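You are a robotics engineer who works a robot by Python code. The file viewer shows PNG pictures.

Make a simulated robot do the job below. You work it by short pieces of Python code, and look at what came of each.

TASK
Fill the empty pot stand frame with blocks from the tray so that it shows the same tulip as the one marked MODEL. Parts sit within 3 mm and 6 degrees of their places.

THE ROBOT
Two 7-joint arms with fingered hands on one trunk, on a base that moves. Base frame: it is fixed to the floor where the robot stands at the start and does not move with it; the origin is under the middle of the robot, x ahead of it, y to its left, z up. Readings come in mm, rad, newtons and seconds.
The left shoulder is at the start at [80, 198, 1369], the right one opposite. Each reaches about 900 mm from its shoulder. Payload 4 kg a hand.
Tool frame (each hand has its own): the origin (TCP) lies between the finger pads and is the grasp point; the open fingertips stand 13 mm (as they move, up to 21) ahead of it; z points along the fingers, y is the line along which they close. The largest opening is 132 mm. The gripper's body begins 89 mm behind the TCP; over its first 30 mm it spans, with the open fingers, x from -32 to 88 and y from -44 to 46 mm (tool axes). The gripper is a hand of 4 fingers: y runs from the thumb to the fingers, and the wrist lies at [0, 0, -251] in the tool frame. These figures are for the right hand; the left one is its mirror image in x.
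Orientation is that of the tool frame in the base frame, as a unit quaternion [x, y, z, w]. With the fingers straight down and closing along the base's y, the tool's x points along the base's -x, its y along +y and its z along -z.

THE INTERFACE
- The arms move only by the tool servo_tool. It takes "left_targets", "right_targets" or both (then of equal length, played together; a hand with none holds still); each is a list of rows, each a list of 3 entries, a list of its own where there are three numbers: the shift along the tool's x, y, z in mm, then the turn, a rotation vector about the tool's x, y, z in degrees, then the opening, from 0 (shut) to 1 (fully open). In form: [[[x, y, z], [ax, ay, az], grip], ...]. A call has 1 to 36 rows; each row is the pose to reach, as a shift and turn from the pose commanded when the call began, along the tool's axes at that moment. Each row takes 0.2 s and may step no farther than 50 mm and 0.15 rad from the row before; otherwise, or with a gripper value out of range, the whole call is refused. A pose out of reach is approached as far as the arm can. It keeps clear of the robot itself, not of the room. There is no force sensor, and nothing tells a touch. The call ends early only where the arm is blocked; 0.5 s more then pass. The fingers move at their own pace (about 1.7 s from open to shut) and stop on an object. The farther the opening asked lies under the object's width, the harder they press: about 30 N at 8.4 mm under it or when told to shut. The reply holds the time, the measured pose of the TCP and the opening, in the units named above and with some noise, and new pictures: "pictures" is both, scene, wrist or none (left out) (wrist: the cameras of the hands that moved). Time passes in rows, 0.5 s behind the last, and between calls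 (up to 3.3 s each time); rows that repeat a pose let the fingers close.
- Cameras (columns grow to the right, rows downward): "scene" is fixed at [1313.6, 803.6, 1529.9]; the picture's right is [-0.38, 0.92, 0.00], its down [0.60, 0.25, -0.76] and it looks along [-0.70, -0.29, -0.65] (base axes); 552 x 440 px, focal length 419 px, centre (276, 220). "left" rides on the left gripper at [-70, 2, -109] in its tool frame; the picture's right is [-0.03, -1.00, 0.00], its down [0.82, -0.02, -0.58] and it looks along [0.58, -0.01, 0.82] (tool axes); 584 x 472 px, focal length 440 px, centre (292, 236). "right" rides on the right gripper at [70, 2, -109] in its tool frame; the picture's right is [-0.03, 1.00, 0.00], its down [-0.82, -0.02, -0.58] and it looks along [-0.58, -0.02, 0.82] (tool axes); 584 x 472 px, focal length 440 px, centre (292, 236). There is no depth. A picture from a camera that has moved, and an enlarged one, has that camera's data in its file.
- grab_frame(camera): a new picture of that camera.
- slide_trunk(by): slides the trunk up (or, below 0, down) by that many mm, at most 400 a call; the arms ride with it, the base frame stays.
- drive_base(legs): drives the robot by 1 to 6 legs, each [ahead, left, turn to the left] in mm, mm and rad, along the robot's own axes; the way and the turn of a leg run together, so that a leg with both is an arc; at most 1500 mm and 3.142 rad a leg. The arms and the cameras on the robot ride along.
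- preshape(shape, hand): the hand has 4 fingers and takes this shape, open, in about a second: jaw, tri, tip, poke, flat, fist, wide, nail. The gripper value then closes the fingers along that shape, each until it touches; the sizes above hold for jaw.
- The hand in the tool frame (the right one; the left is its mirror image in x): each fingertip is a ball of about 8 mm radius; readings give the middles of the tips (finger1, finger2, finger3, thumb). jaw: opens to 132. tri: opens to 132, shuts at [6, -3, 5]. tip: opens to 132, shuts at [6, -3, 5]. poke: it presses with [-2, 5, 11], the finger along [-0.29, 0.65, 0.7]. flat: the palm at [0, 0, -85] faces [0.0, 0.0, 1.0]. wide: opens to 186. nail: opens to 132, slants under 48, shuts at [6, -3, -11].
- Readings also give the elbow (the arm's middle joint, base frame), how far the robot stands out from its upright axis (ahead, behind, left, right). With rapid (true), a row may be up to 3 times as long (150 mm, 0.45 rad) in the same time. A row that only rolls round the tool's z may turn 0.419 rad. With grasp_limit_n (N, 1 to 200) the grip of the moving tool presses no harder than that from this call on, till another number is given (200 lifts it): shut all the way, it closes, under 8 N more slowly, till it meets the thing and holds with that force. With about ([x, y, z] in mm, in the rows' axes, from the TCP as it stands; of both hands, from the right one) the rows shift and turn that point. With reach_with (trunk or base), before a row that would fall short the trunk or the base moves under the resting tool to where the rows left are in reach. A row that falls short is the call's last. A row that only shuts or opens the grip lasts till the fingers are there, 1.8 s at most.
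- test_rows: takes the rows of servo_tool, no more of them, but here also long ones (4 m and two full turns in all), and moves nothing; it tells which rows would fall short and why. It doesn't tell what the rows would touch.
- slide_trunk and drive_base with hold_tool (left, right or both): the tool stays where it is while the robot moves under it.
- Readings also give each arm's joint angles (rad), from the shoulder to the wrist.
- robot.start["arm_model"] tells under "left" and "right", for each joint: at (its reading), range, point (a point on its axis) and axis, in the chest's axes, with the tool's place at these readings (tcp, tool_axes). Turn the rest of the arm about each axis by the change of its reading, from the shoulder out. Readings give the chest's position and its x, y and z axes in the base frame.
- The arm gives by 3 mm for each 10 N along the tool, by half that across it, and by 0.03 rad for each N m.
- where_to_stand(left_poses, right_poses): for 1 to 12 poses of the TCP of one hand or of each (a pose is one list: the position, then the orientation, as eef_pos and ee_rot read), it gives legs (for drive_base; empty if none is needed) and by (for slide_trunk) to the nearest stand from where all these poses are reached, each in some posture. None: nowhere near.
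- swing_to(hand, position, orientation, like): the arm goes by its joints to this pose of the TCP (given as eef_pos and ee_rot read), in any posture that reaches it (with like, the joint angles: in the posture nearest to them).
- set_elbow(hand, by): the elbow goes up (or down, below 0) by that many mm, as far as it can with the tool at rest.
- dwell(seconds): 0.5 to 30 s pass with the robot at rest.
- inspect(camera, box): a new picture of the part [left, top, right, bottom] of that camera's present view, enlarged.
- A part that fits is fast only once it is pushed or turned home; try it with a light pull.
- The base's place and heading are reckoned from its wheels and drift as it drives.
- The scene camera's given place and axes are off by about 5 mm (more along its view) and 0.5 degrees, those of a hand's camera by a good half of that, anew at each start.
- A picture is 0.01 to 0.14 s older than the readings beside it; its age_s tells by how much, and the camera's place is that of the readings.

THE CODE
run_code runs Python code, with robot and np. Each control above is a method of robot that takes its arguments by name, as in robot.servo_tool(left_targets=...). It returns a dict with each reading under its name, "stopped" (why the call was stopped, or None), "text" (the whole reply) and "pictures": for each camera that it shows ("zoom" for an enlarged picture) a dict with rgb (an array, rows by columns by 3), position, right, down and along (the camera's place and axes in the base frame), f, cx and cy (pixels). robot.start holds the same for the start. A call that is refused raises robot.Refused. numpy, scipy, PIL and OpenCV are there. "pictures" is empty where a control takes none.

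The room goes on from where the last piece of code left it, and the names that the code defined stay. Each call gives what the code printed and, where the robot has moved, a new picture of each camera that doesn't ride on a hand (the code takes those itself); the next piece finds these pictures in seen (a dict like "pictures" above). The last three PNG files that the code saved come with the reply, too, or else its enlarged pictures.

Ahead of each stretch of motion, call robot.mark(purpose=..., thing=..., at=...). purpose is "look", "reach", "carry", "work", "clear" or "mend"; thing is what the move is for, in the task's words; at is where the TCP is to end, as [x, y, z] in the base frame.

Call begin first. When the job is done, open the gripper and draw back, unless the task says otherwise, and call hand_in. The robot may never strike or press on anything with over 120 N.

Request:
begin()

```text
The code runs in /workdir/runs/start0.
time: 0.0
left_eef_pos: [172.6, 474.8, 984.1]
left_ee_rot: [0.0, 1.0, -0.001, -0.001]
left_width: 131.8
left_shape: jaw
left_fingertips: [[-18.8, 74.4, 5.1], [18.6, 73.3, 4.9], [17.8, -74.3, 5.5], [-18.3, -73.8, 5.0]]
left_joint angles: [1.25, -0.789, 1.367, 1.466, 1.906, 2.796, 2.227]
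left_elbow: [80.7, 198.8, 1130.0]
right_eef_pos: [380.7, 77.4, 985.4]
right_ee_rot: [-0.001, 1.0, 0.001, 0.0]
right_width: 131.7
right_shape: jaw
right_fingertips: [[17.6, 74.2, 5.1], [-18.1, 74.1, 5.2], [-17.3, -73.8, 5.0], [18.2, -74.1, 4.7]]
right_joint angles: [-0.74, -0.194, 1.075, 1.182, 1.848, 2.861, 1.018]
right_elbow: [169.5, -117.0, 1125.2]
trunk travel left (down, up): [-778.0, 62.0]
robot x, y, heading: [-0.2, -0.7, -0.004]
stands out: [439.0, 275.0, 558.0, 303.0]
chest position: [1.7, 1.3, 1369.1]
chest axes: [[1.0, 0.0, -0.001], [0.0, 1.0, -0.0011], [0.001, 0.0011, 1.0]]
at 0 s; pictures: scene
```

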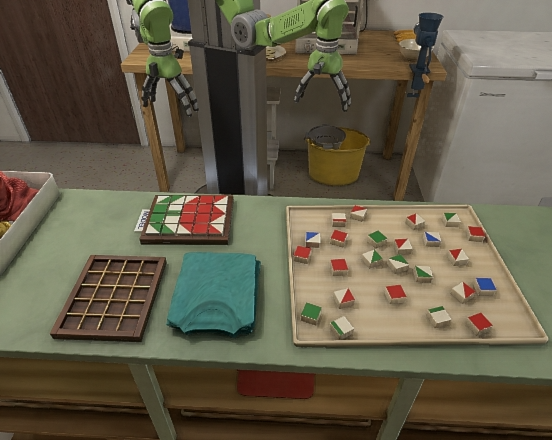

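```python
import numpy as np
from PIL import Image
print(robot.start.keys())
p=robot.start['pictures']['scene']
print({k:v for k,v in p.items() if k!='rgb'})
print(robot.start['arm_model'])
z=robot.inspect(camera='scene',box=[125,180,245,260])
print(z['text'])
z=robot.inspect(camera='scene',box=[40,240,180,350])
z=robot.inspect(camera='scene',box=[280,190,552,360])
```

```text
dict_keys(['stopped', 'text', 'time', 'left_eef_pos', 'left_ee_rot', 'left_width', 'left_shape', 'left_fingertips', 'left_joint angles', 'left_elbow', 'right_eef_pos', 'right_ee_rot', 'right_width', 'right_shape', 'right_fingertips', 'right_joint angles', 'right_elbow', 'trunk travel left (down, up)', 'robot x, y, heading', 'stands out', 'chest position', 'chest axes', 'pictures', 'arm_model'])
{'position': array([1313.6,  803.6, 1529.9]), 'right': array([-0.3836,  0.9235,  0.    ]), 'down': array([ 0.5991,  0.2489, -0.761 ]), 'along': array([-0.7028, -0.2919, -0.6488]), 'f': 419.0, 'cx': 276.0, 'cy': 220.0, 'age_s': 0.041}
{'left': {'at': [1.25, -0.78889, 1.36624, 1.46625, 1.90642, 2.79619, 2.22704], 'range': [[-1.8675, 1.8675], [-1.15192, 2.16421], [-0.45379, 1.65806], [0.03491, 2.56563], [-2.86234, 2.86234], [-2.86234, 2.86234], [-3.00197, 3.00197]], 'point': [[78.6, 196.0, 100.5], [78.7, 196.1, 0.4], [41.2, 83.1, -118.1], [79.7, 198.9, -239.0], [112.3, 296.9, -226.4], [170.5, 472.1, -131.7], [170.5, 472.2, -201.7]], 'axis': [[-0.001, -0.0011, 1.0], [0.949, -0.3154, 0.0006], [0.949, -0.3154, 0.0006], [0.949, -0.3154, 0.0006], [-0.2803, -0.8444, -0.4566], [-0.529, -0.6865, 0.4989], [-0.001, -0.0011, 1.0]], 'slides': [False, False, False, False, False, False, False], 'tcp': [170.7, 472.4, -383.0], 'tool_axes': [[-1.0, 0.0002, -0.001], [0.0002, 1.0, 0.0011], [0.001, 0.0011, -1.0]]}, 'right': {'at':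 [-0.73985, -0.19443, 1.0746, 1.18176, 1.84813, 2.86007, 1.01718], 'range': [[-1.8675, 1.8675], [-1.15192, 2.16421], [-0.45379, 1.65806], [0.03491, 2.56563], [-2.86234, 2.86234], [-2.86234, 2.86234], [-3.00197, 3.00197]], 'point': [[78.6, -199.1, 100.1], [78.7, -199.0, 0.0], [54.9, -220.7, -164.8], [167.5, -117.8, -243.8], [243.6, -48.4, -229.4], [378.7, 74.9, -131.2], [378.8, 75.1, -201.2]], 'axis': [[0.001, 0.0011, -1.0], [0.6742, -0.7386, -0.0001], [0.6742, -0.7386, -0.0001], [0.6742, -0.7386, -0.0001], [0.6508, 0.5939, 0.473], [0.4565, 0.7378, -0.4972], [0.0016, 0.0031, -1.0]], 'slides': [False, False, False, False, False, False, False], 'tcp': [379.1, 75.6, -382.6], 'tool_axes': [[-1.0, 0.0007, -0.0016], [0.0007, 1.0, 0.0031], [0.0016, 0.0031, -1.0]]}}
4.60 times; it has an f, cx and cy of its own
at 0 s; pictures: 002_zoom.png, 003_zoom.png, 004_zoom.png
```

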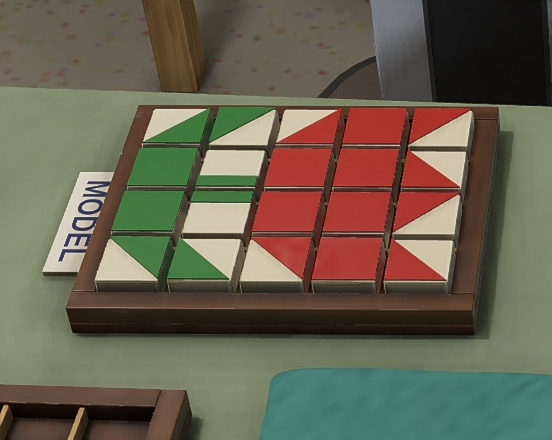

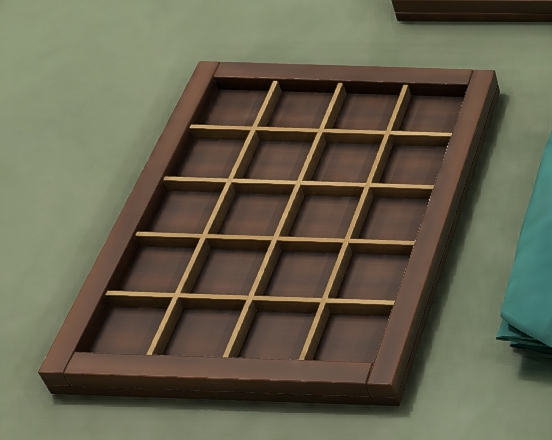

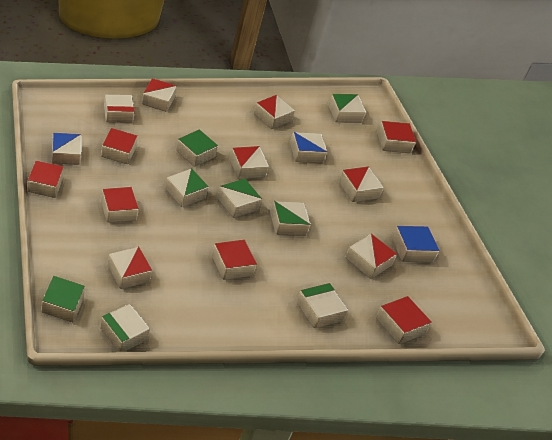

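```python
import pickle,os
def sv(p,name,scale=1):
    im=Image.fromarray(np.asarray(p['rgb']).astype(np.uint8))
    if scale!=1: im=im.resize((int(im.width*scale),int(im.height*scale)),Image.LANCZOS)
    im.save(name)
r=robot.grab_frame(camera='right'); R0=r['pictures']['right']
l=robot.grab_frame(camera='left'); L0=l['pictures']['left']
for p in (R0,L0): print({k:v for k,v in p.items() if k!='rgb'})
sv(R0,'r0.png',1.5); sv(L0,'l0.png',1.5)
print(os.getcwd(), os.listdir('.'))
```

```text
{'position': array([ 311.4,   79.1, 1092.4]), 'right': array([0.0266, 0.9997, 0.001 ]), 'down': array([ 0.8165, -0.0224,  0.5771]), 'along': array([ 0.5769, -0.0146, -0.8168]), 'f': 440.3, 'cx': 292.0, 'cy': 236.0, 'age_s': 0.037}
{'position': array([ 240.4,  476.4, 1093.2]), 'right': array([ 0.0245, -0.9997, -0.0012]), 'down': array([-0.816 , -0.0207,  0.5777]), 'along': array([-0.5776, -0.0131, -0.8162]), 'f': 440.3, 'cx': 292.0, 'cy': 236.0, 'age_s': 0.047}
/workdir/runs/start0 ['now.json', '.link', '.new', '.mark', '.shown', 'l0.png', 'printed.txt', 'pics', 'r0.png']
at 0 s; pictures: r0.png, l0.png
```

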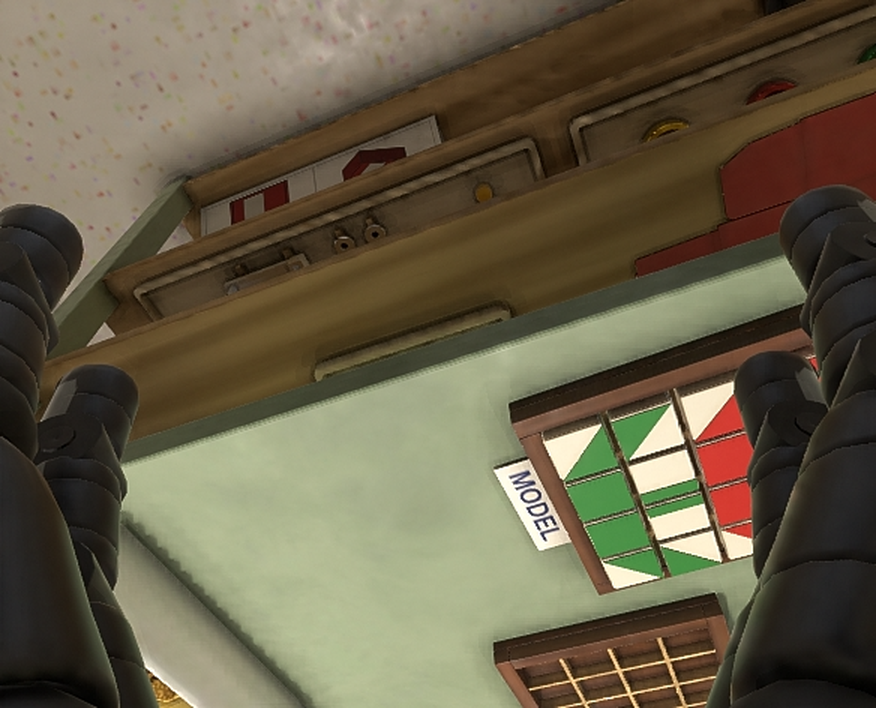

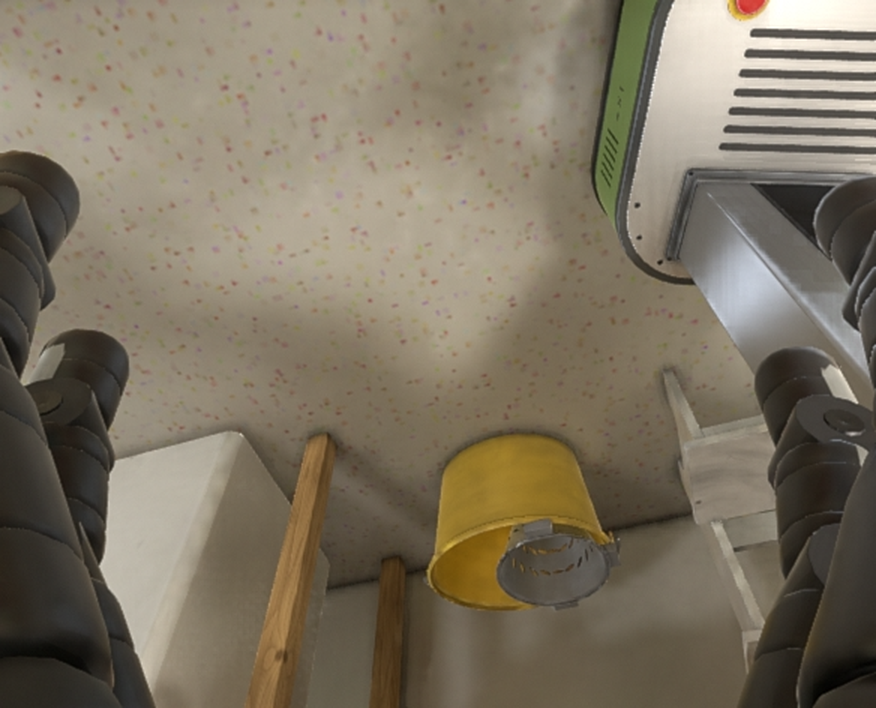

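```python
def zoom(cam,box,name=None):
    z=robot.inspect(camera=cam,box=box)['pictures']['zoom']
    if name: sv(z,name)
    return z
def ray(p,u,v):
    d=p['along']+p['right']*(u-p['cx'])/p['f']+p['down']*(v-p['cy'])/p['f']
    return np.array(p['position'],float), d/np.linalg.norm(d)
def onz(p,u,v,z):
    o,d=ray(p,u,v); return o+d*(z-o[2])/d[2]
def proj(p,X):
    X=np.asarray(X,float)-p['position']
    w=X@p['along']
    return np.stack([p['cx']+p['f']*(X@p['right'])/w,p['cy']+p['f']*(X@p['down'])/w],-1)
def tri(obs):
    A=np.zeros((3,3));b=np.zeros(3)
    for p,u,v in obs:
        o,d=ray(p,u,v);M=np.eye(3)-np.outer(d,d);A+=M;b+=M@o
    X=np.linalg.solve(A,b)
    return X,[np.round(proj(p,X)-[u,v],1) for p,u,v in obs]
ZR1=zoom('right',[320,240,520,402],'a.png')
ZR2=zoom('right',[320,350,500,472],'b.png')
ZS1=zoom('scene',[130,180,240,260],'c.png')
for z in (ZR1,ZR2,ZS1): print(z['rgb'].shape,z['f'],z['cx'],z['cy'])
```

```text
(472, 584, 3) 1282.8 -80.9 -11.7
(472, 584, 3) 1428.4 -90.8 -293.7
(440, 552, 3) 2102.8 732.7 220.0
at 0 s; pictures: a.png, b.png, c.png
```

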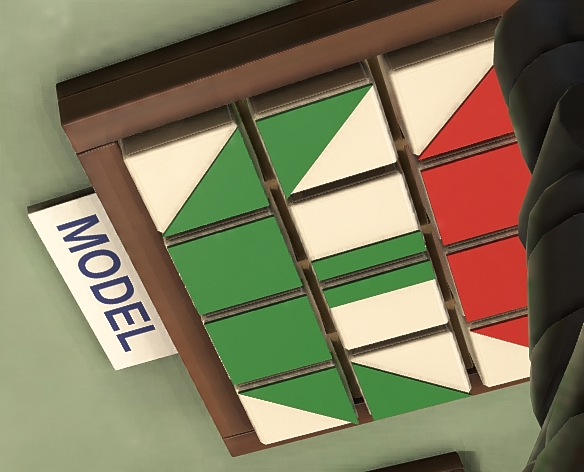

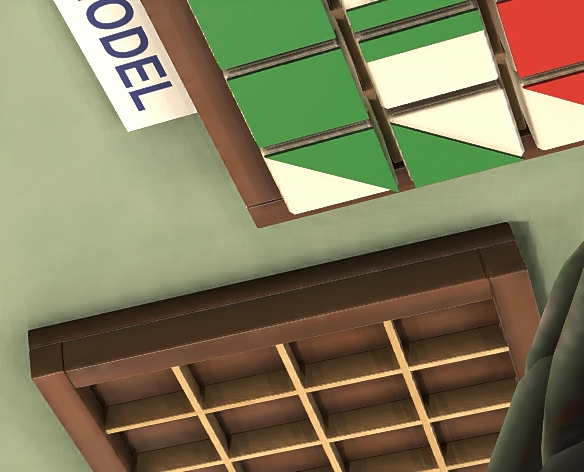

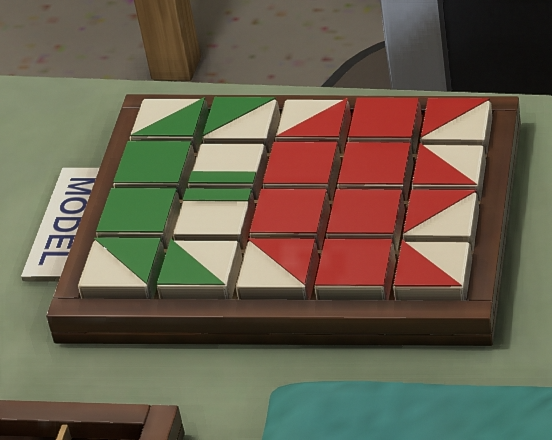

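```python
np.set_printoptions(precision=1,suppress=True,linewidth=160)
pts={
'lab_near':((28,210),(63,168)),
'lab_far':((116,370),(22,276)),
'b00_ul':((126,156),(142,99)),
'b00_ur':((237,126),(205,99)),
'b00_ll':((164,234),(130,135)),
'b01_ul':((256,121),(215,99)),
'b01_ur':((371,86),(277,99)),
'b01_ll':((288,197),(204,135)),
'b02_ll':((420,159),(276,136)),
'b30_ul':((238,394),(97,238)),
'b30_lr':((358,424),(148,285)),
'b30_ll':((264,444),(79,285)),
'b31_ul':((352,363),(172,240)),
'b31_lr':((470,394),(227,285)),
'fr_ul':((61,124),(126,95)),
'fr_ll':((232,457),(47,315)),
}
for k,(a,b) in pts.items():
    print(k,*tri([(ZR1,*a),(ZS1,*b)]))
ZS2=zoom('scene',[45,245,175,349],'a.png')
```

```text
lab_near [614.5 107.6 790.2] [array([ 1.4, -1.1]), array([-1. , -0.2])]
lab_far [697.3 141.8 789.7] [array([ 1.7, -1.4]), array([-1.5, -0.3])]
b00_ul [569.  133.6 814.2] [array([ 2. , -1.5]), array([-1.3, -0.1])]
b00_ur [556.7 165.6 814.9] [array([ 6.4, -4.1]), array([-3.9, -0.2])]
b00_ll [600.3 147.3 815.3] [array([ 2.6, -1.9]), array([-1.8, -0.2])]
b01_ul [554.8 170.9 815. ] [array([ 6.7, -4.3]), array([-4.1, -0.2])]
b01_ur [542.1 202.3 815. ] [array([10.6, -6. ]), array([-5.9,  0.3])]
b01_ll [585.1 183.9 815.3] [array([ 5.7, -3.6]), array([-3.7, -0.2])]
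b02_ll [570.9 220.7 815. ] [array([ 7.1, -4. ]), array([-4.3,  0.2])]
b30_ul [678.8 180.1 814.3] [array([ 4.8, -3.4]), array([-4. , -0.6])]
b30_lr [698.3 224.6 813.1] [array([ 5. , -3.3]), array([-4.2, -0.4])]
b30_ll [710.7 192.6 812.3] [array([ 2.4, -1.8]), array([-2.1, -0.3])]
b31_ul [664.7 216.6 813.6] [array([ 4.8, -3.1]), array([-3.7, -0.2])]
b31_lr [683.  260.9 812.7] [array([ 6.8, -3.8]), array([-5.3, -0. ])]
fr_ul [562.  115.6 807. ] [array([ 3.8, -2.8]), array([-2.5, -0.4])]
fr_ll [729.2 184.8 804.7] [array([ 2.1, -1.7]), array([-2. , -0.4])]
at 0 s; pictures: a.png
```

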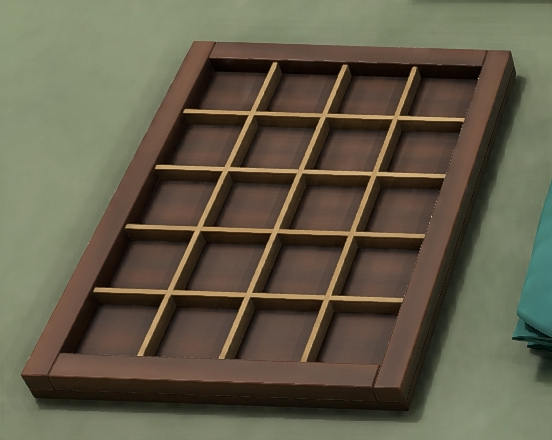

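```python
import cv2
def mosaic(cam,box,W,H,s=6):
    # big picture at s times of the box
    l,t,r,b=box
    base=robot.grab_frame(camera=cam)['pictures'][cam]
    out=np.zeros((int((b-t)*s),int((r-l)*s),3),np.uint8)
    P=dict(base); P['f']=base['f']*s; P['cx']=(base['cx']-l)*s; P['cy']=(base['cy']-t)*s
    tw,th=W/s,H/s
    xs=np.arange(l,r,tw-4); ys=np.arange(t,b,th-4)
    for y in ys:
        for x in xs:
            x0=min(x,W-tw);y0=min(y,H-th)
            z=robot.inspect(camera=cam,box=[float(x0),float(y0),float(x0+tw),float(y0+th)])['pictures']['zoom']
            k=P['f']/z['f']
            M=np.array([[k,0,P['cx']-k*z['cx']+0.5*k-0.5],[0,k,P['cy']-k*z['cy']+0.5*k-0.5]])
            w=cv2.warpAffine(np.asarray(z['rgb']).astype(np.uint8),M,(out.shape[1],out.shape[0]),flags=cv2.INTER_LINEAR)
            m=cv2.warpAffine(np.full(z['rgb'].shape[:2],255,np.uint8),M,(out.shape[1],out.shape[0]),flags=cv2.INTER_LINEAR)==255
            out[m]=w[m]
    P['rgb']=out
    return P
import time
t=time.time()
SM=mosaic('scene',[40,180,552,360],552,440)
print(time.time()-t,SM['rgb'].shape)
def rect(p,c,ang,w,h,z,s=3):
    # top view; picture right = direction ang+90deg (left of robot), picture down = direction ang
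    a=np.radians(ang); ed=np.array([np.cos(a),np.sin(a),0]); er=np.array([-np.sin(a),np.cos(a),0])
    uu,vv=np.meshgrid((np.arange(int(w*s))+.5)/s-w/2,(np.arange(int(h*s))+.5)/s-h/2)
    X=np.array([c[0],c[1],z])+uu[...,None]*er+vv[...,None]*ed
    q=proj(p,X).astype(np.float32)-0.5
    im=cv2.remap(np.asarray(p['rgb']).astype(np.uint8),q[...,0],q[...,1],cv2.INTER_CUBIC)
    f=lambda u,v: (np.array([c[0],c[1],z])+(u/s-w/2)*er+(v/s-h/2)*ed)
    return im,f
S0=robot.start['pictures']['scene']
for n,(u,v) in dict(tl=(287,206),tr=(469,206),bl=(294,344),br=(548,342),frame=(110,298),model=(187,218),cloth=(215,292),edge1=(60,189),edge2=(550,208),edge3=(0,350),edge4=(550,378)).items(): print(n,onz(S0,u,v,800))
im,f=rect(SM,(620,560),22.56,1100,560,810,1.3)
Image.fromarray(im).save('a.png')
```

```text
9.341092109680176 (1080, 3072, 3)
tl [455.5 480.5 800. ]
tr [260.4 950.2 800. ]
bl [861.  654.5 800. ]
br [ 661.7 1122.3  800. ]
frame [908. 239. 800.]
model [607.4 250.1 800. ]
cloth [804.3 444.5 800. ]
edge1 [ 636.8 -165.2  800. ]
edge2 [ 183.5 1158.5  800. ]
edge3 [1095.6  124.8  800. ]
edge4 [ 746.  1120.2  800. ]
at 0 s; pictures: a.png
```

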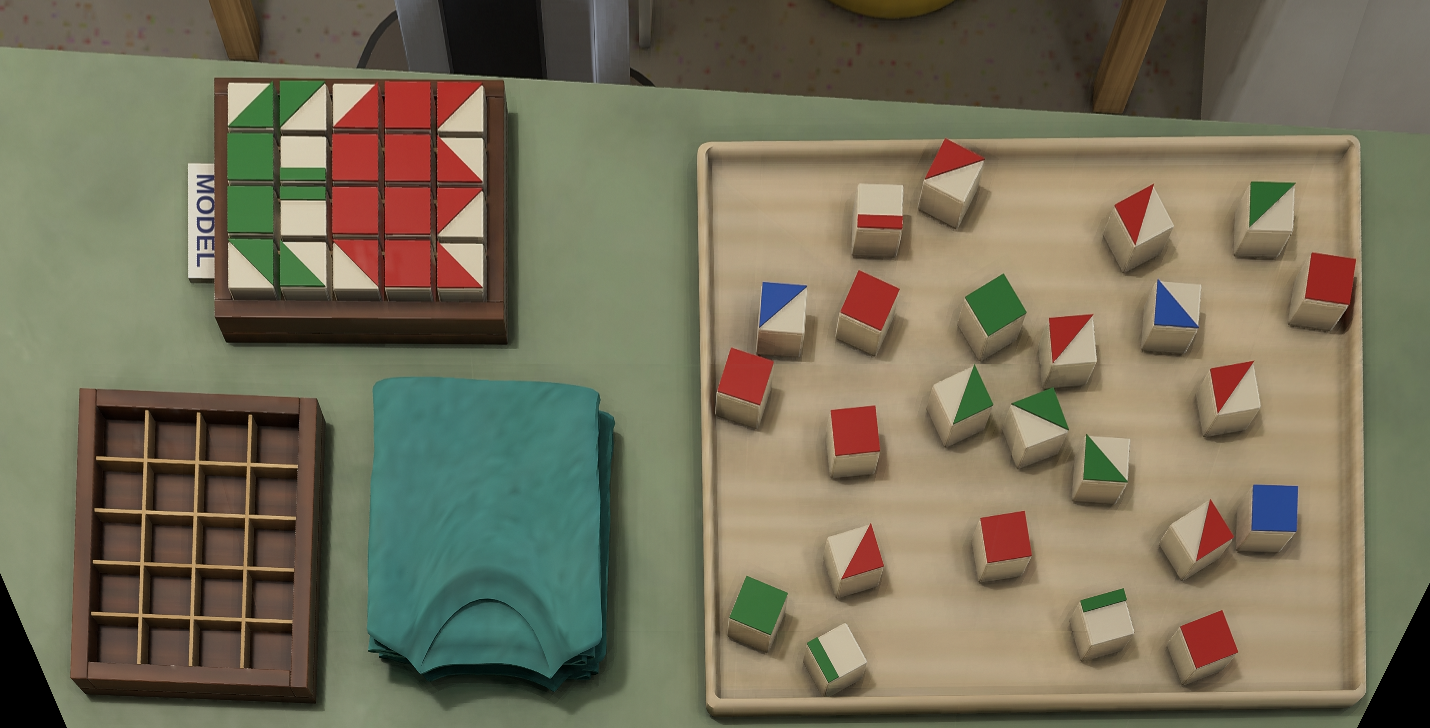

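```python
def crop(P,box,name,k=2):
    l,t,r,b=box
    im=Image.fromarray(P['rgb'][t:b,l:r]).resize(((r-l)*k,(b-t)*k),Image.BICUBIC); im.save(name)
    Q=dict(P);Q['f']=P['f']*k;Q['cx']=(P['cx']-l)*k;Q['cy']=(P['cy']-t)*k;Q['rgb']=np.array(im);return Q
CF=crop(SM,(50,430,790,990),'a.png',2)
CB=crop(SM,(1950,600,2750,1000),'b.png',2)
CM=crop(SM,(560,60,1200,420),'c.png',2)
```

```text
at 0 s; pictures: a.png, b.png, c.png
```

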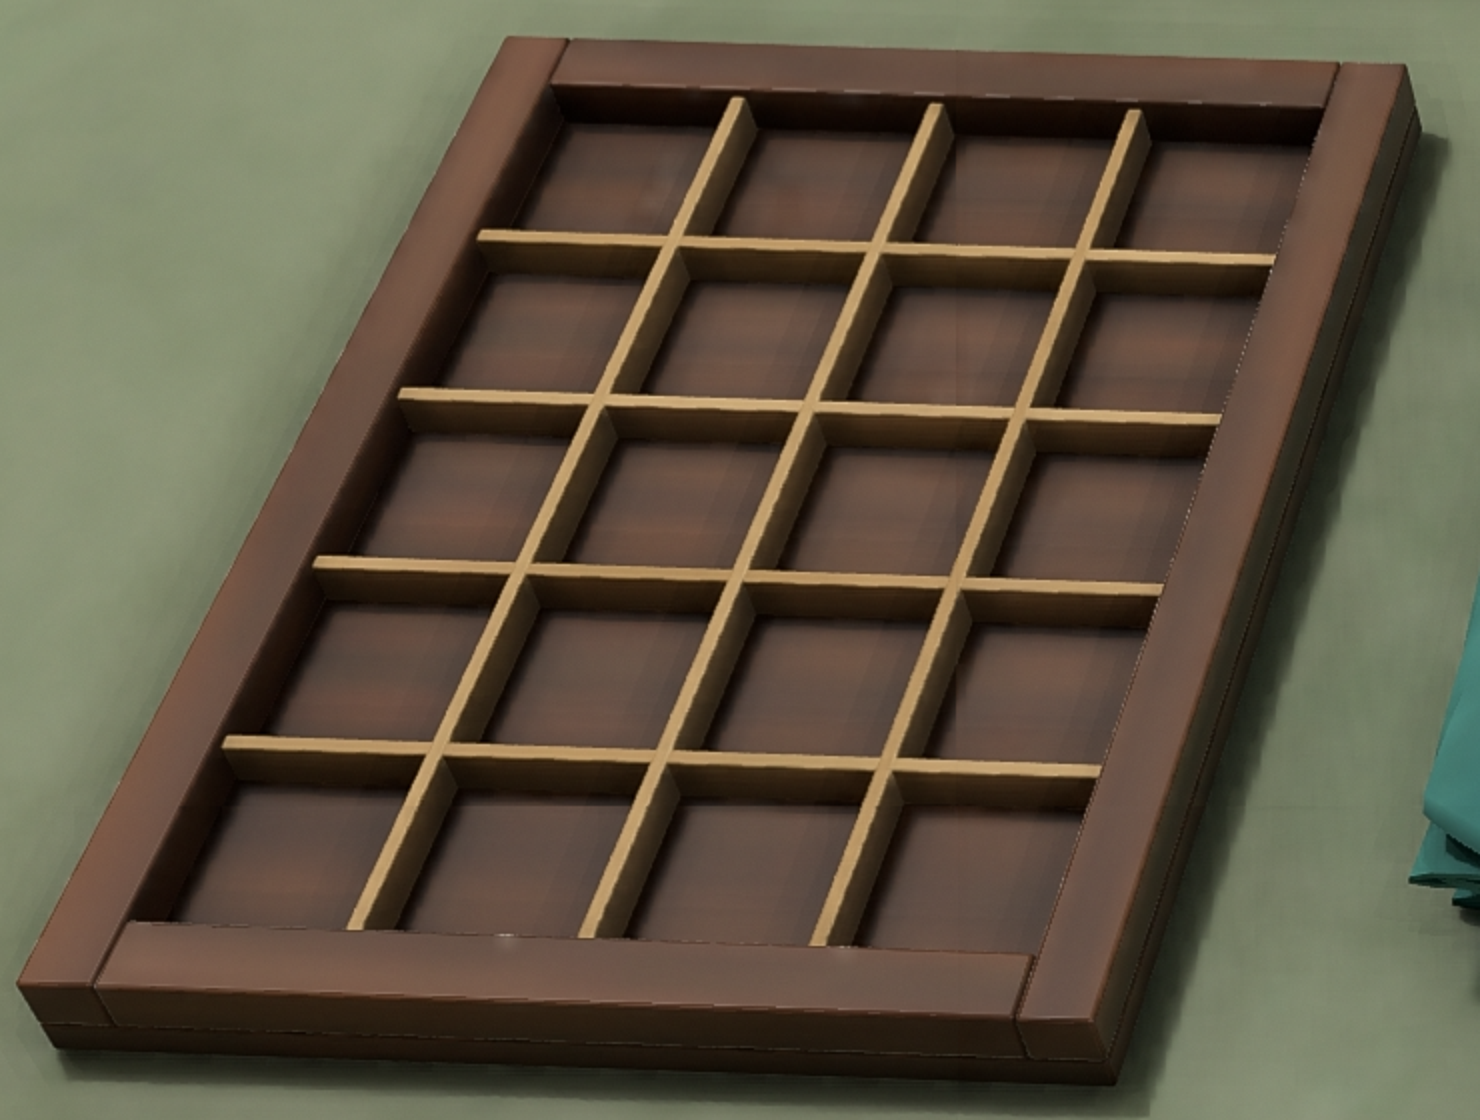

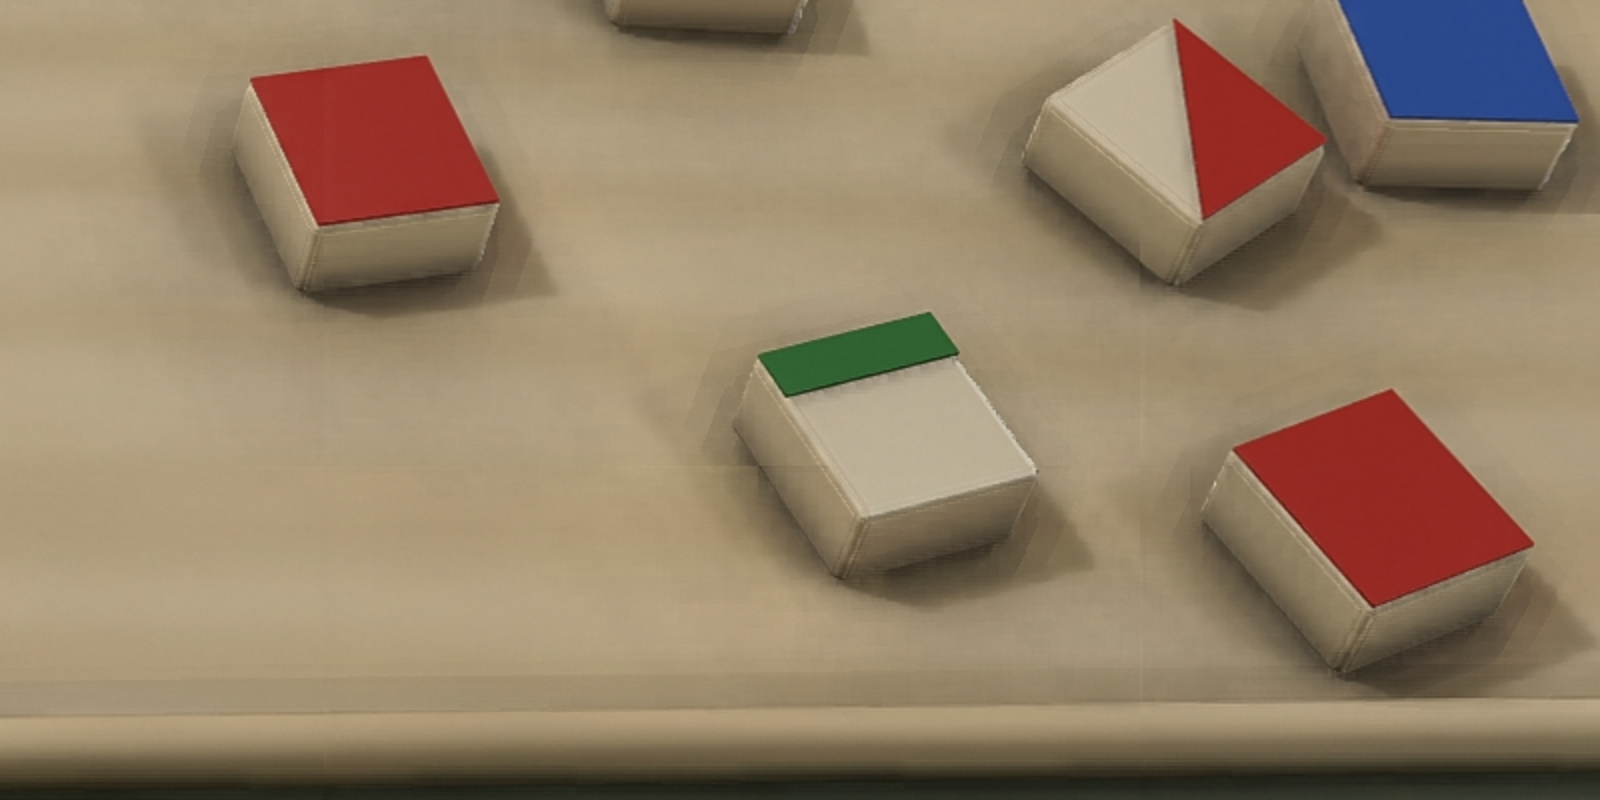

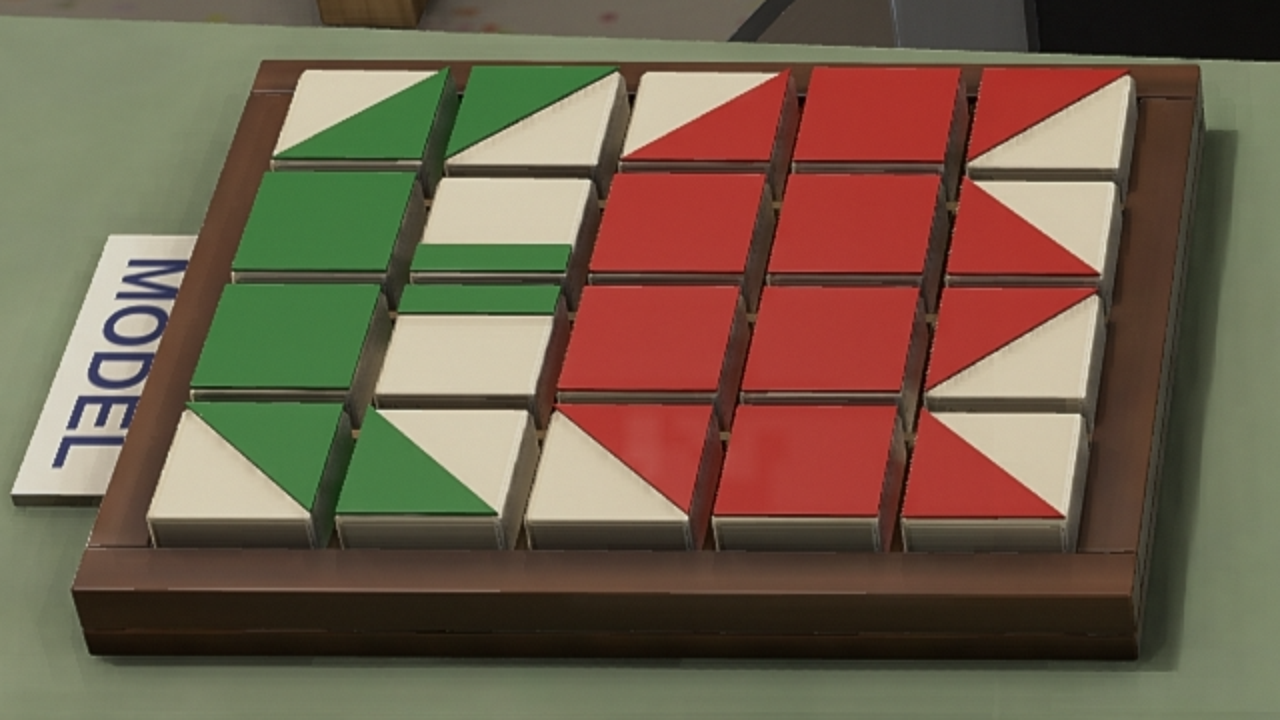

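```python
def vh(P,top,bot,ztop):
    X=onz(P,*top,ztop)
    zs=np.linspace(ztop-40,ztop,401)
    q=proj(P,np.c_[np.full(401,X[0]),np.full(401,X[1]),zs])
    i=np.argmin(np.linalg.norm(q-np.array(bot),axis=1));return X,ztop-zs[i],np.linalg.norm(q[i]-bot)
print('rim',vh(CF,(18,984),(42,1022),806), vh(CF,(18,984),(57,1047),806))
print('rim',vh(CF,(1096,1021),(1107,1060),806), vh(CF,(1096,1021),(1115,1084),806))
print('div',vh(CF,(443,757),(456,790),803), vh(CF,(744,98),(757,128),803))
print('blk',vh(CB,(864,519),(841,578),812),vh(CB,(1372,609),(1342,672),812),vh(CB,(318,228),(304,292),812))
c=[onz(CB,*q,812.5) for q in [(1234,447),(1393,389),(1534,544),(1375,605)]]
print([np.linalg.norm(c[i]-c[(i+1)%4]) for i in range(4)])
c=[onz(CF,*q,803) for q in [(673,241),(1083,255),(887,765),(437,749)]]
print(np.array(c),[np.linalg.norm(c[i]-c[(i+1)%4]) for i in range(4)])
print(np.linalg.norm(onz(CF,700,406,803)-onz(CF,700,396,803)))
c=[onz(CF,*q,806) for q in [(553,84),(1323,106),(1032,955),(130,922)]]
print(np.array(c),[np.linalg.norm(c[i]-c[(i+1)%4]) for i in range(4)])
print('table edge',[onz(S0,u,v,788) for u,v in [(60,189),(300,198),(550,208),(0,350),(550,378)]])
print('base',[onz(L0,u/1.5,v/1.5,z) for z in (200,250,300) for u,v in [(623,0),(597,170),(680,283),(690,180)]])
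```

```text
rim (array([1031.6,  191.8,  806. ]), np.float64(11.200000000000045), np.float64(0.7546969945064521)) (array([1031.6,  191.8,  806. ]), np.float64(18.5), np.float64(0.7641457309144764))
rim (array([967.9, 363.8, 806. ]), np.float64(11.0), np.float64(3.28954054323401)) (array([967.9, 363.8, 806. ]), np.float64(18.0), np.float64(3.9761618469896267))
div (array([965.9, 222.7, 803. ]), np.float64(9.200000000000045), np.float64(2.8921934509047005)) (array([815.5, 165.2, 803. ]), np.float64(8.799999999999955), np.float64(1.6321897383336206))
blk (array([710.5, 910.3, 812. ]), np.float64(16.799999999999955), np.float64(1.304178950960687)) (array([696.5, 991.2, 812. ]), np.float64(17.700000000000045), np.float64(3.192505959965924)) (array([683.3, 812.3, 812. ]), np.float64(18.0), np.float64(3.696753280683539))
[np.float64(34.32741946918493), np.float64(34.376331832048244), np.float64(33.79238524209712), np.float64(34.49506542306825)]
[[852.  177.9 803. ]
 [824.4 253.9 803. ]
 [937.3 296.  803. ]
 [964.9 220.5 803. ]] [np.float64(80.79486463886411), np.float64(120.48401235764814), np.float64(80.4006508714546), np.float64(120.69568321073052)]
2.571116036730598
[[ 829.1  129.9  806. ]
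 [ 775.1  275.8  806. ]
 [ 961.3  345.8  806. ]
 [1014.8  199.9  806. ]] [np.float64(155.60037664118107), np.float64(199.00023316485834), np.float64(155.36821560723342), np.float64(198.48877193884823)]
table edge [array([ 625.7, -181.1,  788. ]), array([392.1, 496.4, 788. ]), array([ 164.9, 1164.4,  788. ]), array([1092.1,  113.6,  788. ]), array([ 736.6, 1125.4,  788. ])]
base [array([134.6, 252.7, 200. ]), array([-74.3, 249.8, 200. ]), array([-248.4,   93. ,  200. ]), array([-85.3, 117.7, 200. ]), array([140.5, 265.2, 250. ]), array([-56.7, 262.5, 250. ]), array([-221. ,  114.5,  250. ]), array([-67.1, 137.8, 250. ]), array([146.5, 277.8, 300. ]), array([-39.1, 275.1, 300. ]), array([-193.7,  135.9,  300. ]), array([-48.8, 157.9, 300. ])]
at 0 s; pictures: none, as the robot has not moved
```

```python
from scipy.spatial.transform import Rotation as Rot
from scipy.optimize import least_squares
AM=robot.start['arm_model']
def rodr(a,t):
    K=np.array([[0,-a[2],a[1]],[a[2],0,-a[0]],[-a[1],a[0],0]]);return np.eye(3)+np.sin(t)*K+(1-np.cos(t))*K@K
AX={h:[np.array(a)/np.linalg.norm(a) for a in AM[h]['axis']] for h in AM}
PT={h:np.array(AM[h]['point']) for h in AM}
def fk(h,q,full=False):
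    m=AM[h];R=np.eye(3);t=np.zeros(3);pts=[];axs=[]
    for i in range(7):
        p=PT[h][i];pts.append(R@p+t);axs.append(R@AX[h][i])
        Ri=rodr(AX[h][i],q[i]-m['at'][i])
        t=R@(p-Ri@p)+t;R=R@Ri
    P=R@np.array(m['tcp'])+t; Rt=R@np.array(m['tool_axes']).T
    return (P,Rt,np.array(pts),np.array(axs)) if full else (P,Rt)
def Rdown(yaw):
    # fingers down; tool y (closing line) points along yaw+90deg, tool x along yaw+180
    return Rot.from_euler('z',yaw,degrees=True).as_matrix()@np.diag([-1.,1,-1])
def ik(h,P,R,q0,it=80):
    rg=np.array(AM[h]['range']);q=np.array(q0,float)
    for k in range(it):
        p,r,pts,axs=fk(h,q,True)
        e=np.r_[P-p,200*Rot.from_matrix(R@r.T).as_rotvec()]
        if np.linalg.norm(e)<0.2:break
        J=np.vstack([np.cross(axs,p-pts).T,200*axs.T])
        ee=e*min(1,60/np.linalg.norm(e))
        free=np.ones(7,bool)
        for _ in range(3):
            Jf=J*free
            dq=Jf.T@np.linalg.solve(Jf@Jf.T+25*np.eye(6),ee)
            bad=((q+dq<rg[:,0])|(q+dq>rg[:,1]))&free
            if not bad.any():break
            free&=~bad
        q=np.clip(q+dq,rg[:,0],rg[:,1])
    return q,np.linalg.norm(e)
for dz in (-560,-500,-450,-400,-350,-300,-250,-200):
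    q=np.array(AM['left']['at']);ok=[]
    a=1.25
    for r in range(290,700,10):
        P=np.array([78.6+r*np.cos(a),196+r*np.sin(a),dz]);q2,e=ik('left',P,Rdown(0),q)
        if e<0.5: ok.append(r);q=q2
    q1=q.copy()
    q=np.array(AM['left']['at']);ok2=[]
    for r in range(290,50,-10):
        P=np.array([78.6+r*np.cos(a),196+r*np.sin(a),dz]);q2,e=ik('left',P,Rdown(0),q)
        if e<0.5: ok2.append(r);q=q2
    print(dz,min(ok2) if ok2 else None,max(ok) if ok else None,np.round(q1,2).tolist())
nn=np.array([np.cos(np.radians(18.9)),np.sin(np.radians(18.9)),0]);tt=np.array([-nn[1],nn[0],0])
X=onz(R0,175/1.5,180/1.5,0);print('leg foot',X,X@nn,X@tt)
for u,v in [(130,462),(780,255)]:
    X=onz(R0,u/1.5,v/1.5,788);print(X,X@nn)
Z=zoom('right',[0,60,300,300],'a.png')
Z=zoom('scene',[100,0,380,200],'b.png')
```

```text
-560 60 560 [1.25, 0.84, -0.04, 0.52, 2.67, 1.59, 2.99]
-500 60 590 [1.25, 0.95, -0.02, 0.49, 2.62, 1.71, 2.94]
-450 60 610 [1.25, 1.05, -0.0, 0.44, 2.58, 1.79, 2.9]
-400 80 630 [1.25, 1.32, -0.18, 0.32, 2.6, 1.76, 2.92]
-350 230 640 [1.25, 1.42, -0.21, 0.33, 2.55, 1.86, 2.87]
-300 None 640 [1.25, 1.27, 0.05, 0.37, 2.42, 2.11, 2.74]
-250 None 640 [1.25, 1.32, 0.13, 0.34, 2.35, 2.23, 2.67]
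-200 None 640 [1.25, 1.43, 0.09, 0.31, 2.28, 2.33, 2.6]
leg foot [ 707.2 -379.4    0. ] 546.2028652079141 -588.0104248922124
[ 605.3 -124.9  788. ] 532.2280973455019
[469.3 249.9 788. ] 524.925732050685
at 0 s; pictures: a.png, b.png
```

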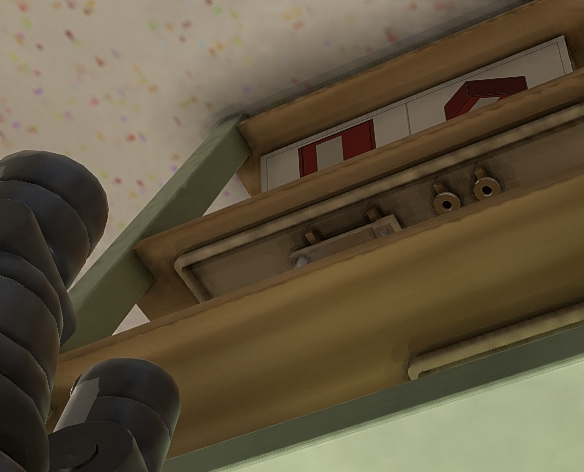

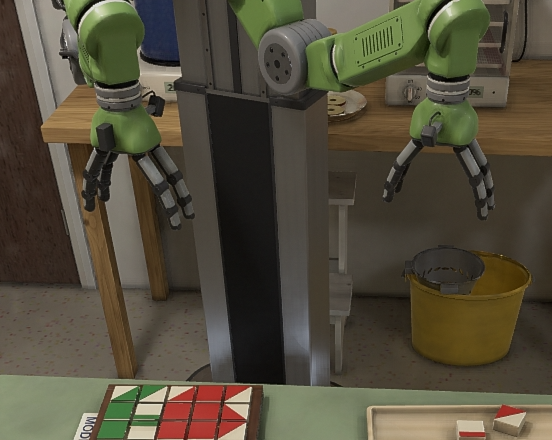

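```python
ZL=zoom('left',[360,0,584,240],'a.png')
Z=zoom('scene',[170,140,300,215],'b.png')
def quat(R): return Rot.from_matrix(R).as_quat().tolist()
def TN(t,n,z): return t*tt+n*nn+np.array([0,0,z])
for poses in ([(-126,1003),(-6,843)],[(-126,1003),(400,800)],[(-66,923),(700,1000)],[(-126,1003),(780,700),(720,1020)]):
    for h in ('left_poses','right_poses'):
        r=robot.where_to_stand(**{h:[TN(t,n,815).tolist()+quat(Rdown(20)) for t,n in poses]})
        print(poses,h,r['text'])
```

```text
[(-126, 1003), (-6, 843)] left_poses legs: [[300.0, -150.0, 0.0], [0.0, 0.0, -0.524]]
by: -200.0
[(-126, 1003), (-6, 843)] right_poses legs: [[225.0, 75.0, 0.0], [0.0, 0.0, 1.047]]
by: -200.0
[(-126, 1003), (400, 800)] left_poses legs: [[225.0, 75.0, 0.0], [0.0, 0.0, -0.524]]
by: -300.0
[(-126, 1003), (400, 800)] right_poses legs: [[225.0, 75.0, 0.0], [0.0, 0.0, 1.571]]
by: -300.0
[(-66, 923), (700, 1000)] left_poses legs: None
by: None
[(-66, 923), (700, 1000)] right_poses legs: None
by: None
[(-126, 1003), (780, 700), (720, 1020)] left_poses legs: None
by: None
[(-126, 1003), (780, 700), (720, 1020)] right_poses legs: None
by: None
at 0 s; pictures: scene, a.png, b.png
```

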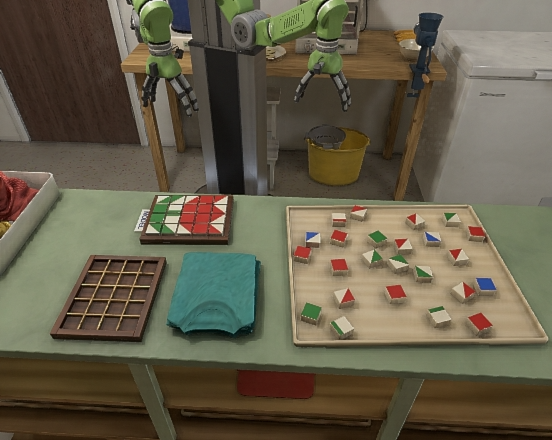

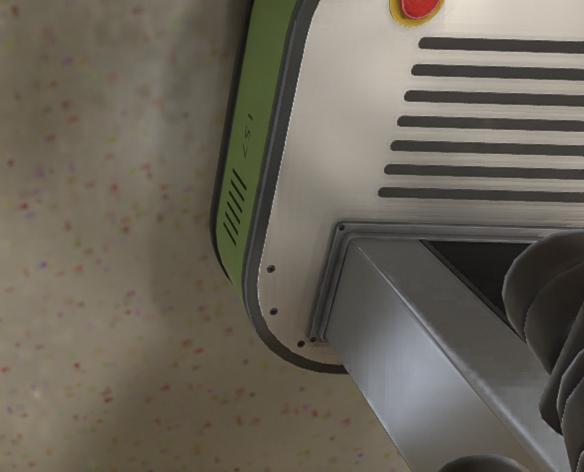

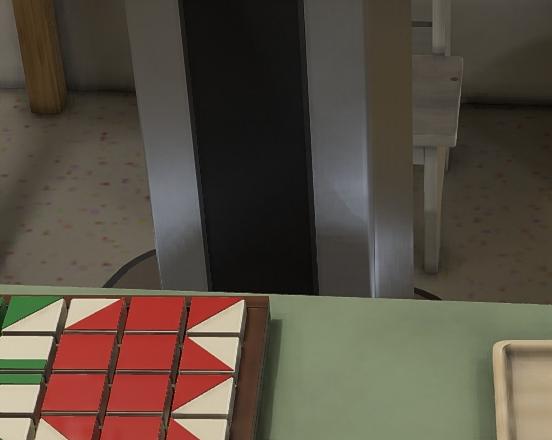

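```python
top=[(305,0),(283,80),(263,170),(246,260),(244,295),(252,328),(275,355),(310,370),(345,373)]
bot=[(250,0),(228,110),(211,215),(212,245),(228,282)]
for z in (160,200,240,280):
    print(z,[np.round(onz(ZL,u,v,z)[:2]).tolist() for u,v in top])
    print('   scene',[np.round(onz(Z,u,v,z)[:2]).tolist() for u,v in [(103,286),(125,264),(155,249),(415,288),(442,299)]])
for z in (20,40,60):
    print(z,[np.round(onz(ZL,u,v,z)[:2]).tolist() for u,v in bot])
im,ft=rect(SM,(560,800),18.9,560,500,811.5,2.5)
Image.fromarray(im).save('a.png')
```

```text
160 [[131.0, 192.0], [60.0, 199.0], [-30.0, 201.0], [-130.0, 201.0], [-173.0, 196.0], [-215.0, 179.0], [-250.0, 144.0], [-269.0, 97.0], [-273.0, 53.0]]
   scene [[-209.0, -311.0], [-261.0, -309.0], [-305.0, -290.0], [-358.0, 60.0], [-350.0, 101.0]]
200 [[136.0, 204.0], [67.0, 210.0], [-18.0, 213.0], [-115.0, 213.0], [-155.0, 208.0], [-195.0, 191.0], [-229.0, 158.0], [-248.0, 113.0], [-251.0, 71.0]]
   scene [[-164.0, -279.0], [-215.0, -277.0], [-258.0, -258.0], [-309.0, 82.0], [-302.0, 122.0]]
240 [[140.0, 217.0], [75.0, 222.0], [-7.0, 225.0], [-99.0, 225.0], [-137.0, 220.0], [-176.0, 204.0], [-208.0, 172.0], [-226.0, 129.0], [-229.0, 89.0]]
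   scene [[-120.0, -246.0], [-169.0, -244.0], [-211.0, -226.0], [-261.0, 104.0], [-253.0, 142.0]]
280 [[145.0, 229.0], [83.0, 234.0], [5.0, 237.0], [-83.0, 237.0], [-120.0, 232.0], [-156.0, 217.0], [-187.0, 187.0], [-204.0, 146.0], [-207.0, 108.0]]
   scene [[-75.0, -213.0], [-123.0, -212.0], [-164.0, -194.0], [-212.0, 126.0], [-204.0, 163.0]]
20 [[113.0, 210.0], [-2.0, 215.0], [-128.0, 215.0], [-167.0, 207.0], [-217.0, 178.0]]
40 [[116.0, 215.0], [3.0, 220.0], [-121.0, 220.0], [-159.0, 212.0], [-209.0, 184.0]]
60 [[118.0, 220.0], [7.0, 224.0], [-114.0, 225.0], [-152.0, 217.0], [-200.0, 189.0]]
at 0 s; pictures: a.png
```

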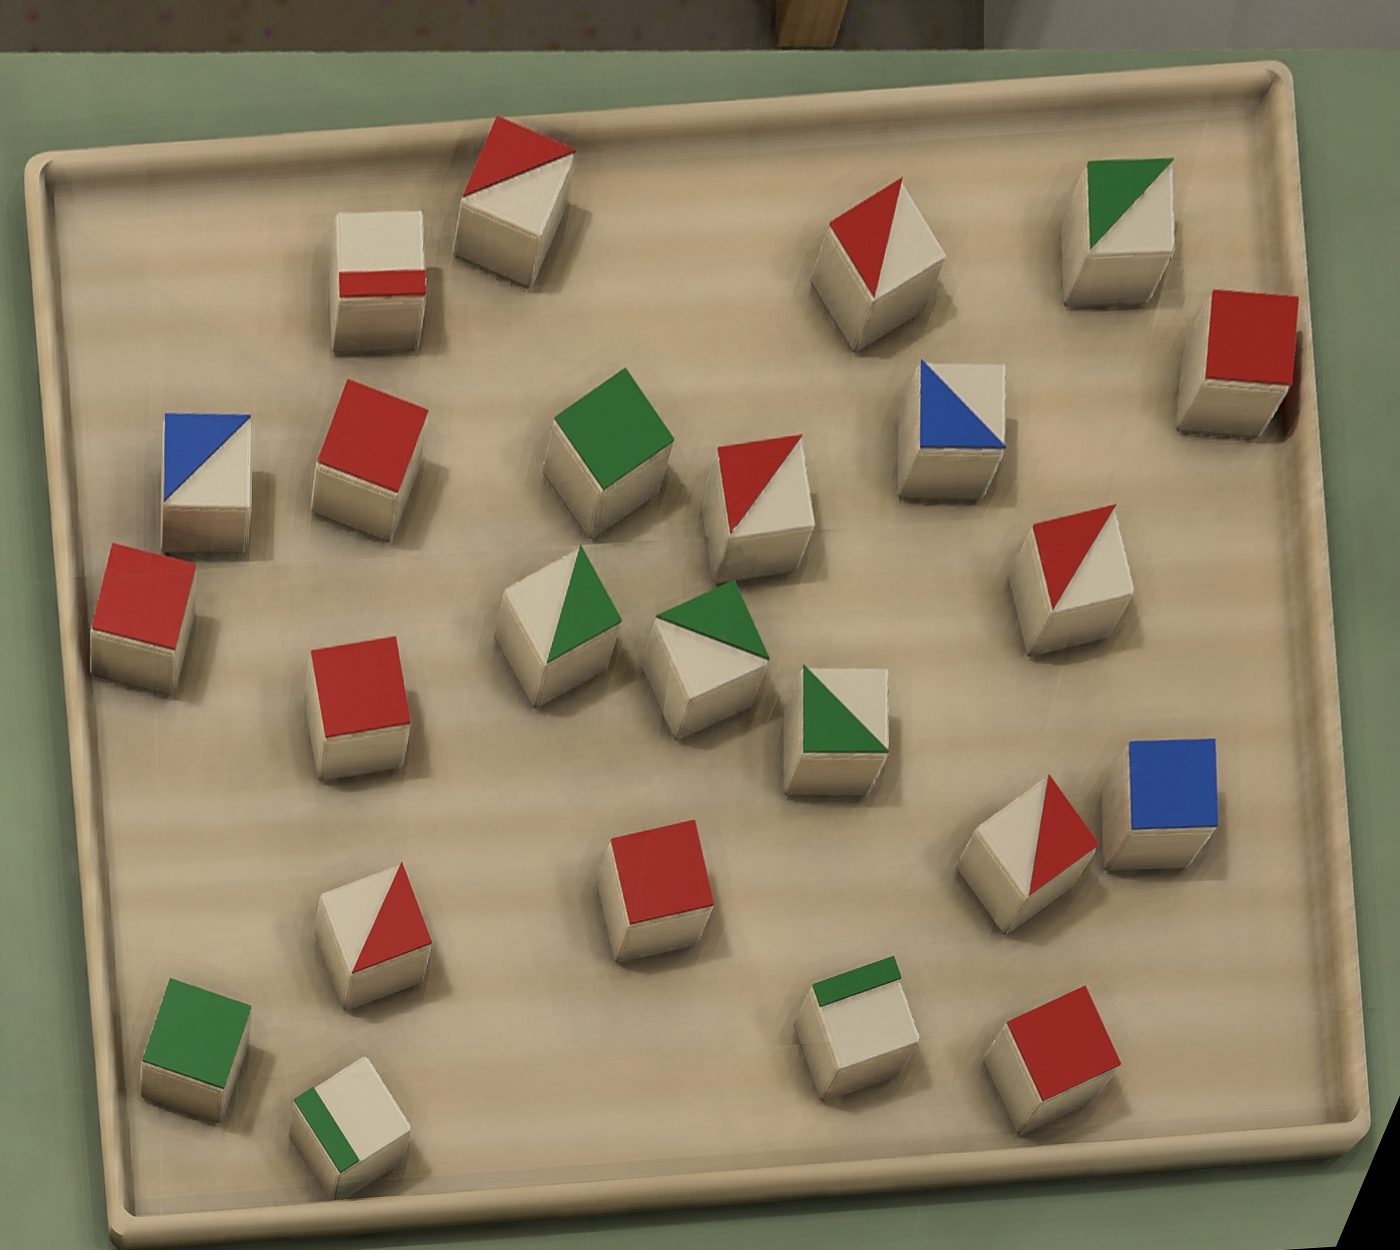

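```python
robot.mark(purpose='reach',thing='first block in the tray',at=[560,620,880])
r=robot.preshape(shape='tip',hand='left')
print(r['text'])
L1=robot.grab_frame(camera='left')['pictures']['left'];sv(L1,'a.png',1.5)
Z=zoom('scene',[270,20,380,120],'b.png')
```

```text
time: 0.9
left_eef_pos: [173.0, 474.5, 984.3]
left_ee_rot: [0.0, 1.0, -0.001, -0.001]
left_width: 131.8
left_shape: tip
left_fingertips: [[-18.8, 74.4, 5.1], [18.6, 73.3, 4.9], [17.8, -74.3, 5.5], [-18.3, -73.8, 5.0]]
left_joint angles: [1.248, -0.791, 1.37, 1.463, 1.904, 2.798, 2.227]
left_elbow: [84.1, 198.2, 1129.4]
right_eef_pos: [381.1, 77.2, 985.8]
right_ee_rot: [-0.001, 1.0, 0.0, -0.001]
right_width: 131.7
right_shape: jaw
right_fingertips: [[17.6, 74.2, 5.1], [-18.1, 74.1, 5.2], [-17.3, -73.8, 5.0], [18.2, -74.1, 4.7]]
right_joint angles: [-0.738, -0.194, 1.079, 1.176, 1.847, 2.862, 1.014]
right_elbow: [168.5, -113.9, 1126.8]
trunk travel left (down, up): [-778.0, 62.0]
robot x, y, heading: [-0.2, -0.7, -0.004]
stands out: [440.0, 275.0, 558.0, 302.0]
chest position: [1.7, 1.3, 1369.1]
chest axes: [[1.0, 0.0, -0.001], [0.0, 1.0, -0.0011], [0.001, 0.0011, 1.0]]
at 1 s; pictures: scene, a.png, b.png
```

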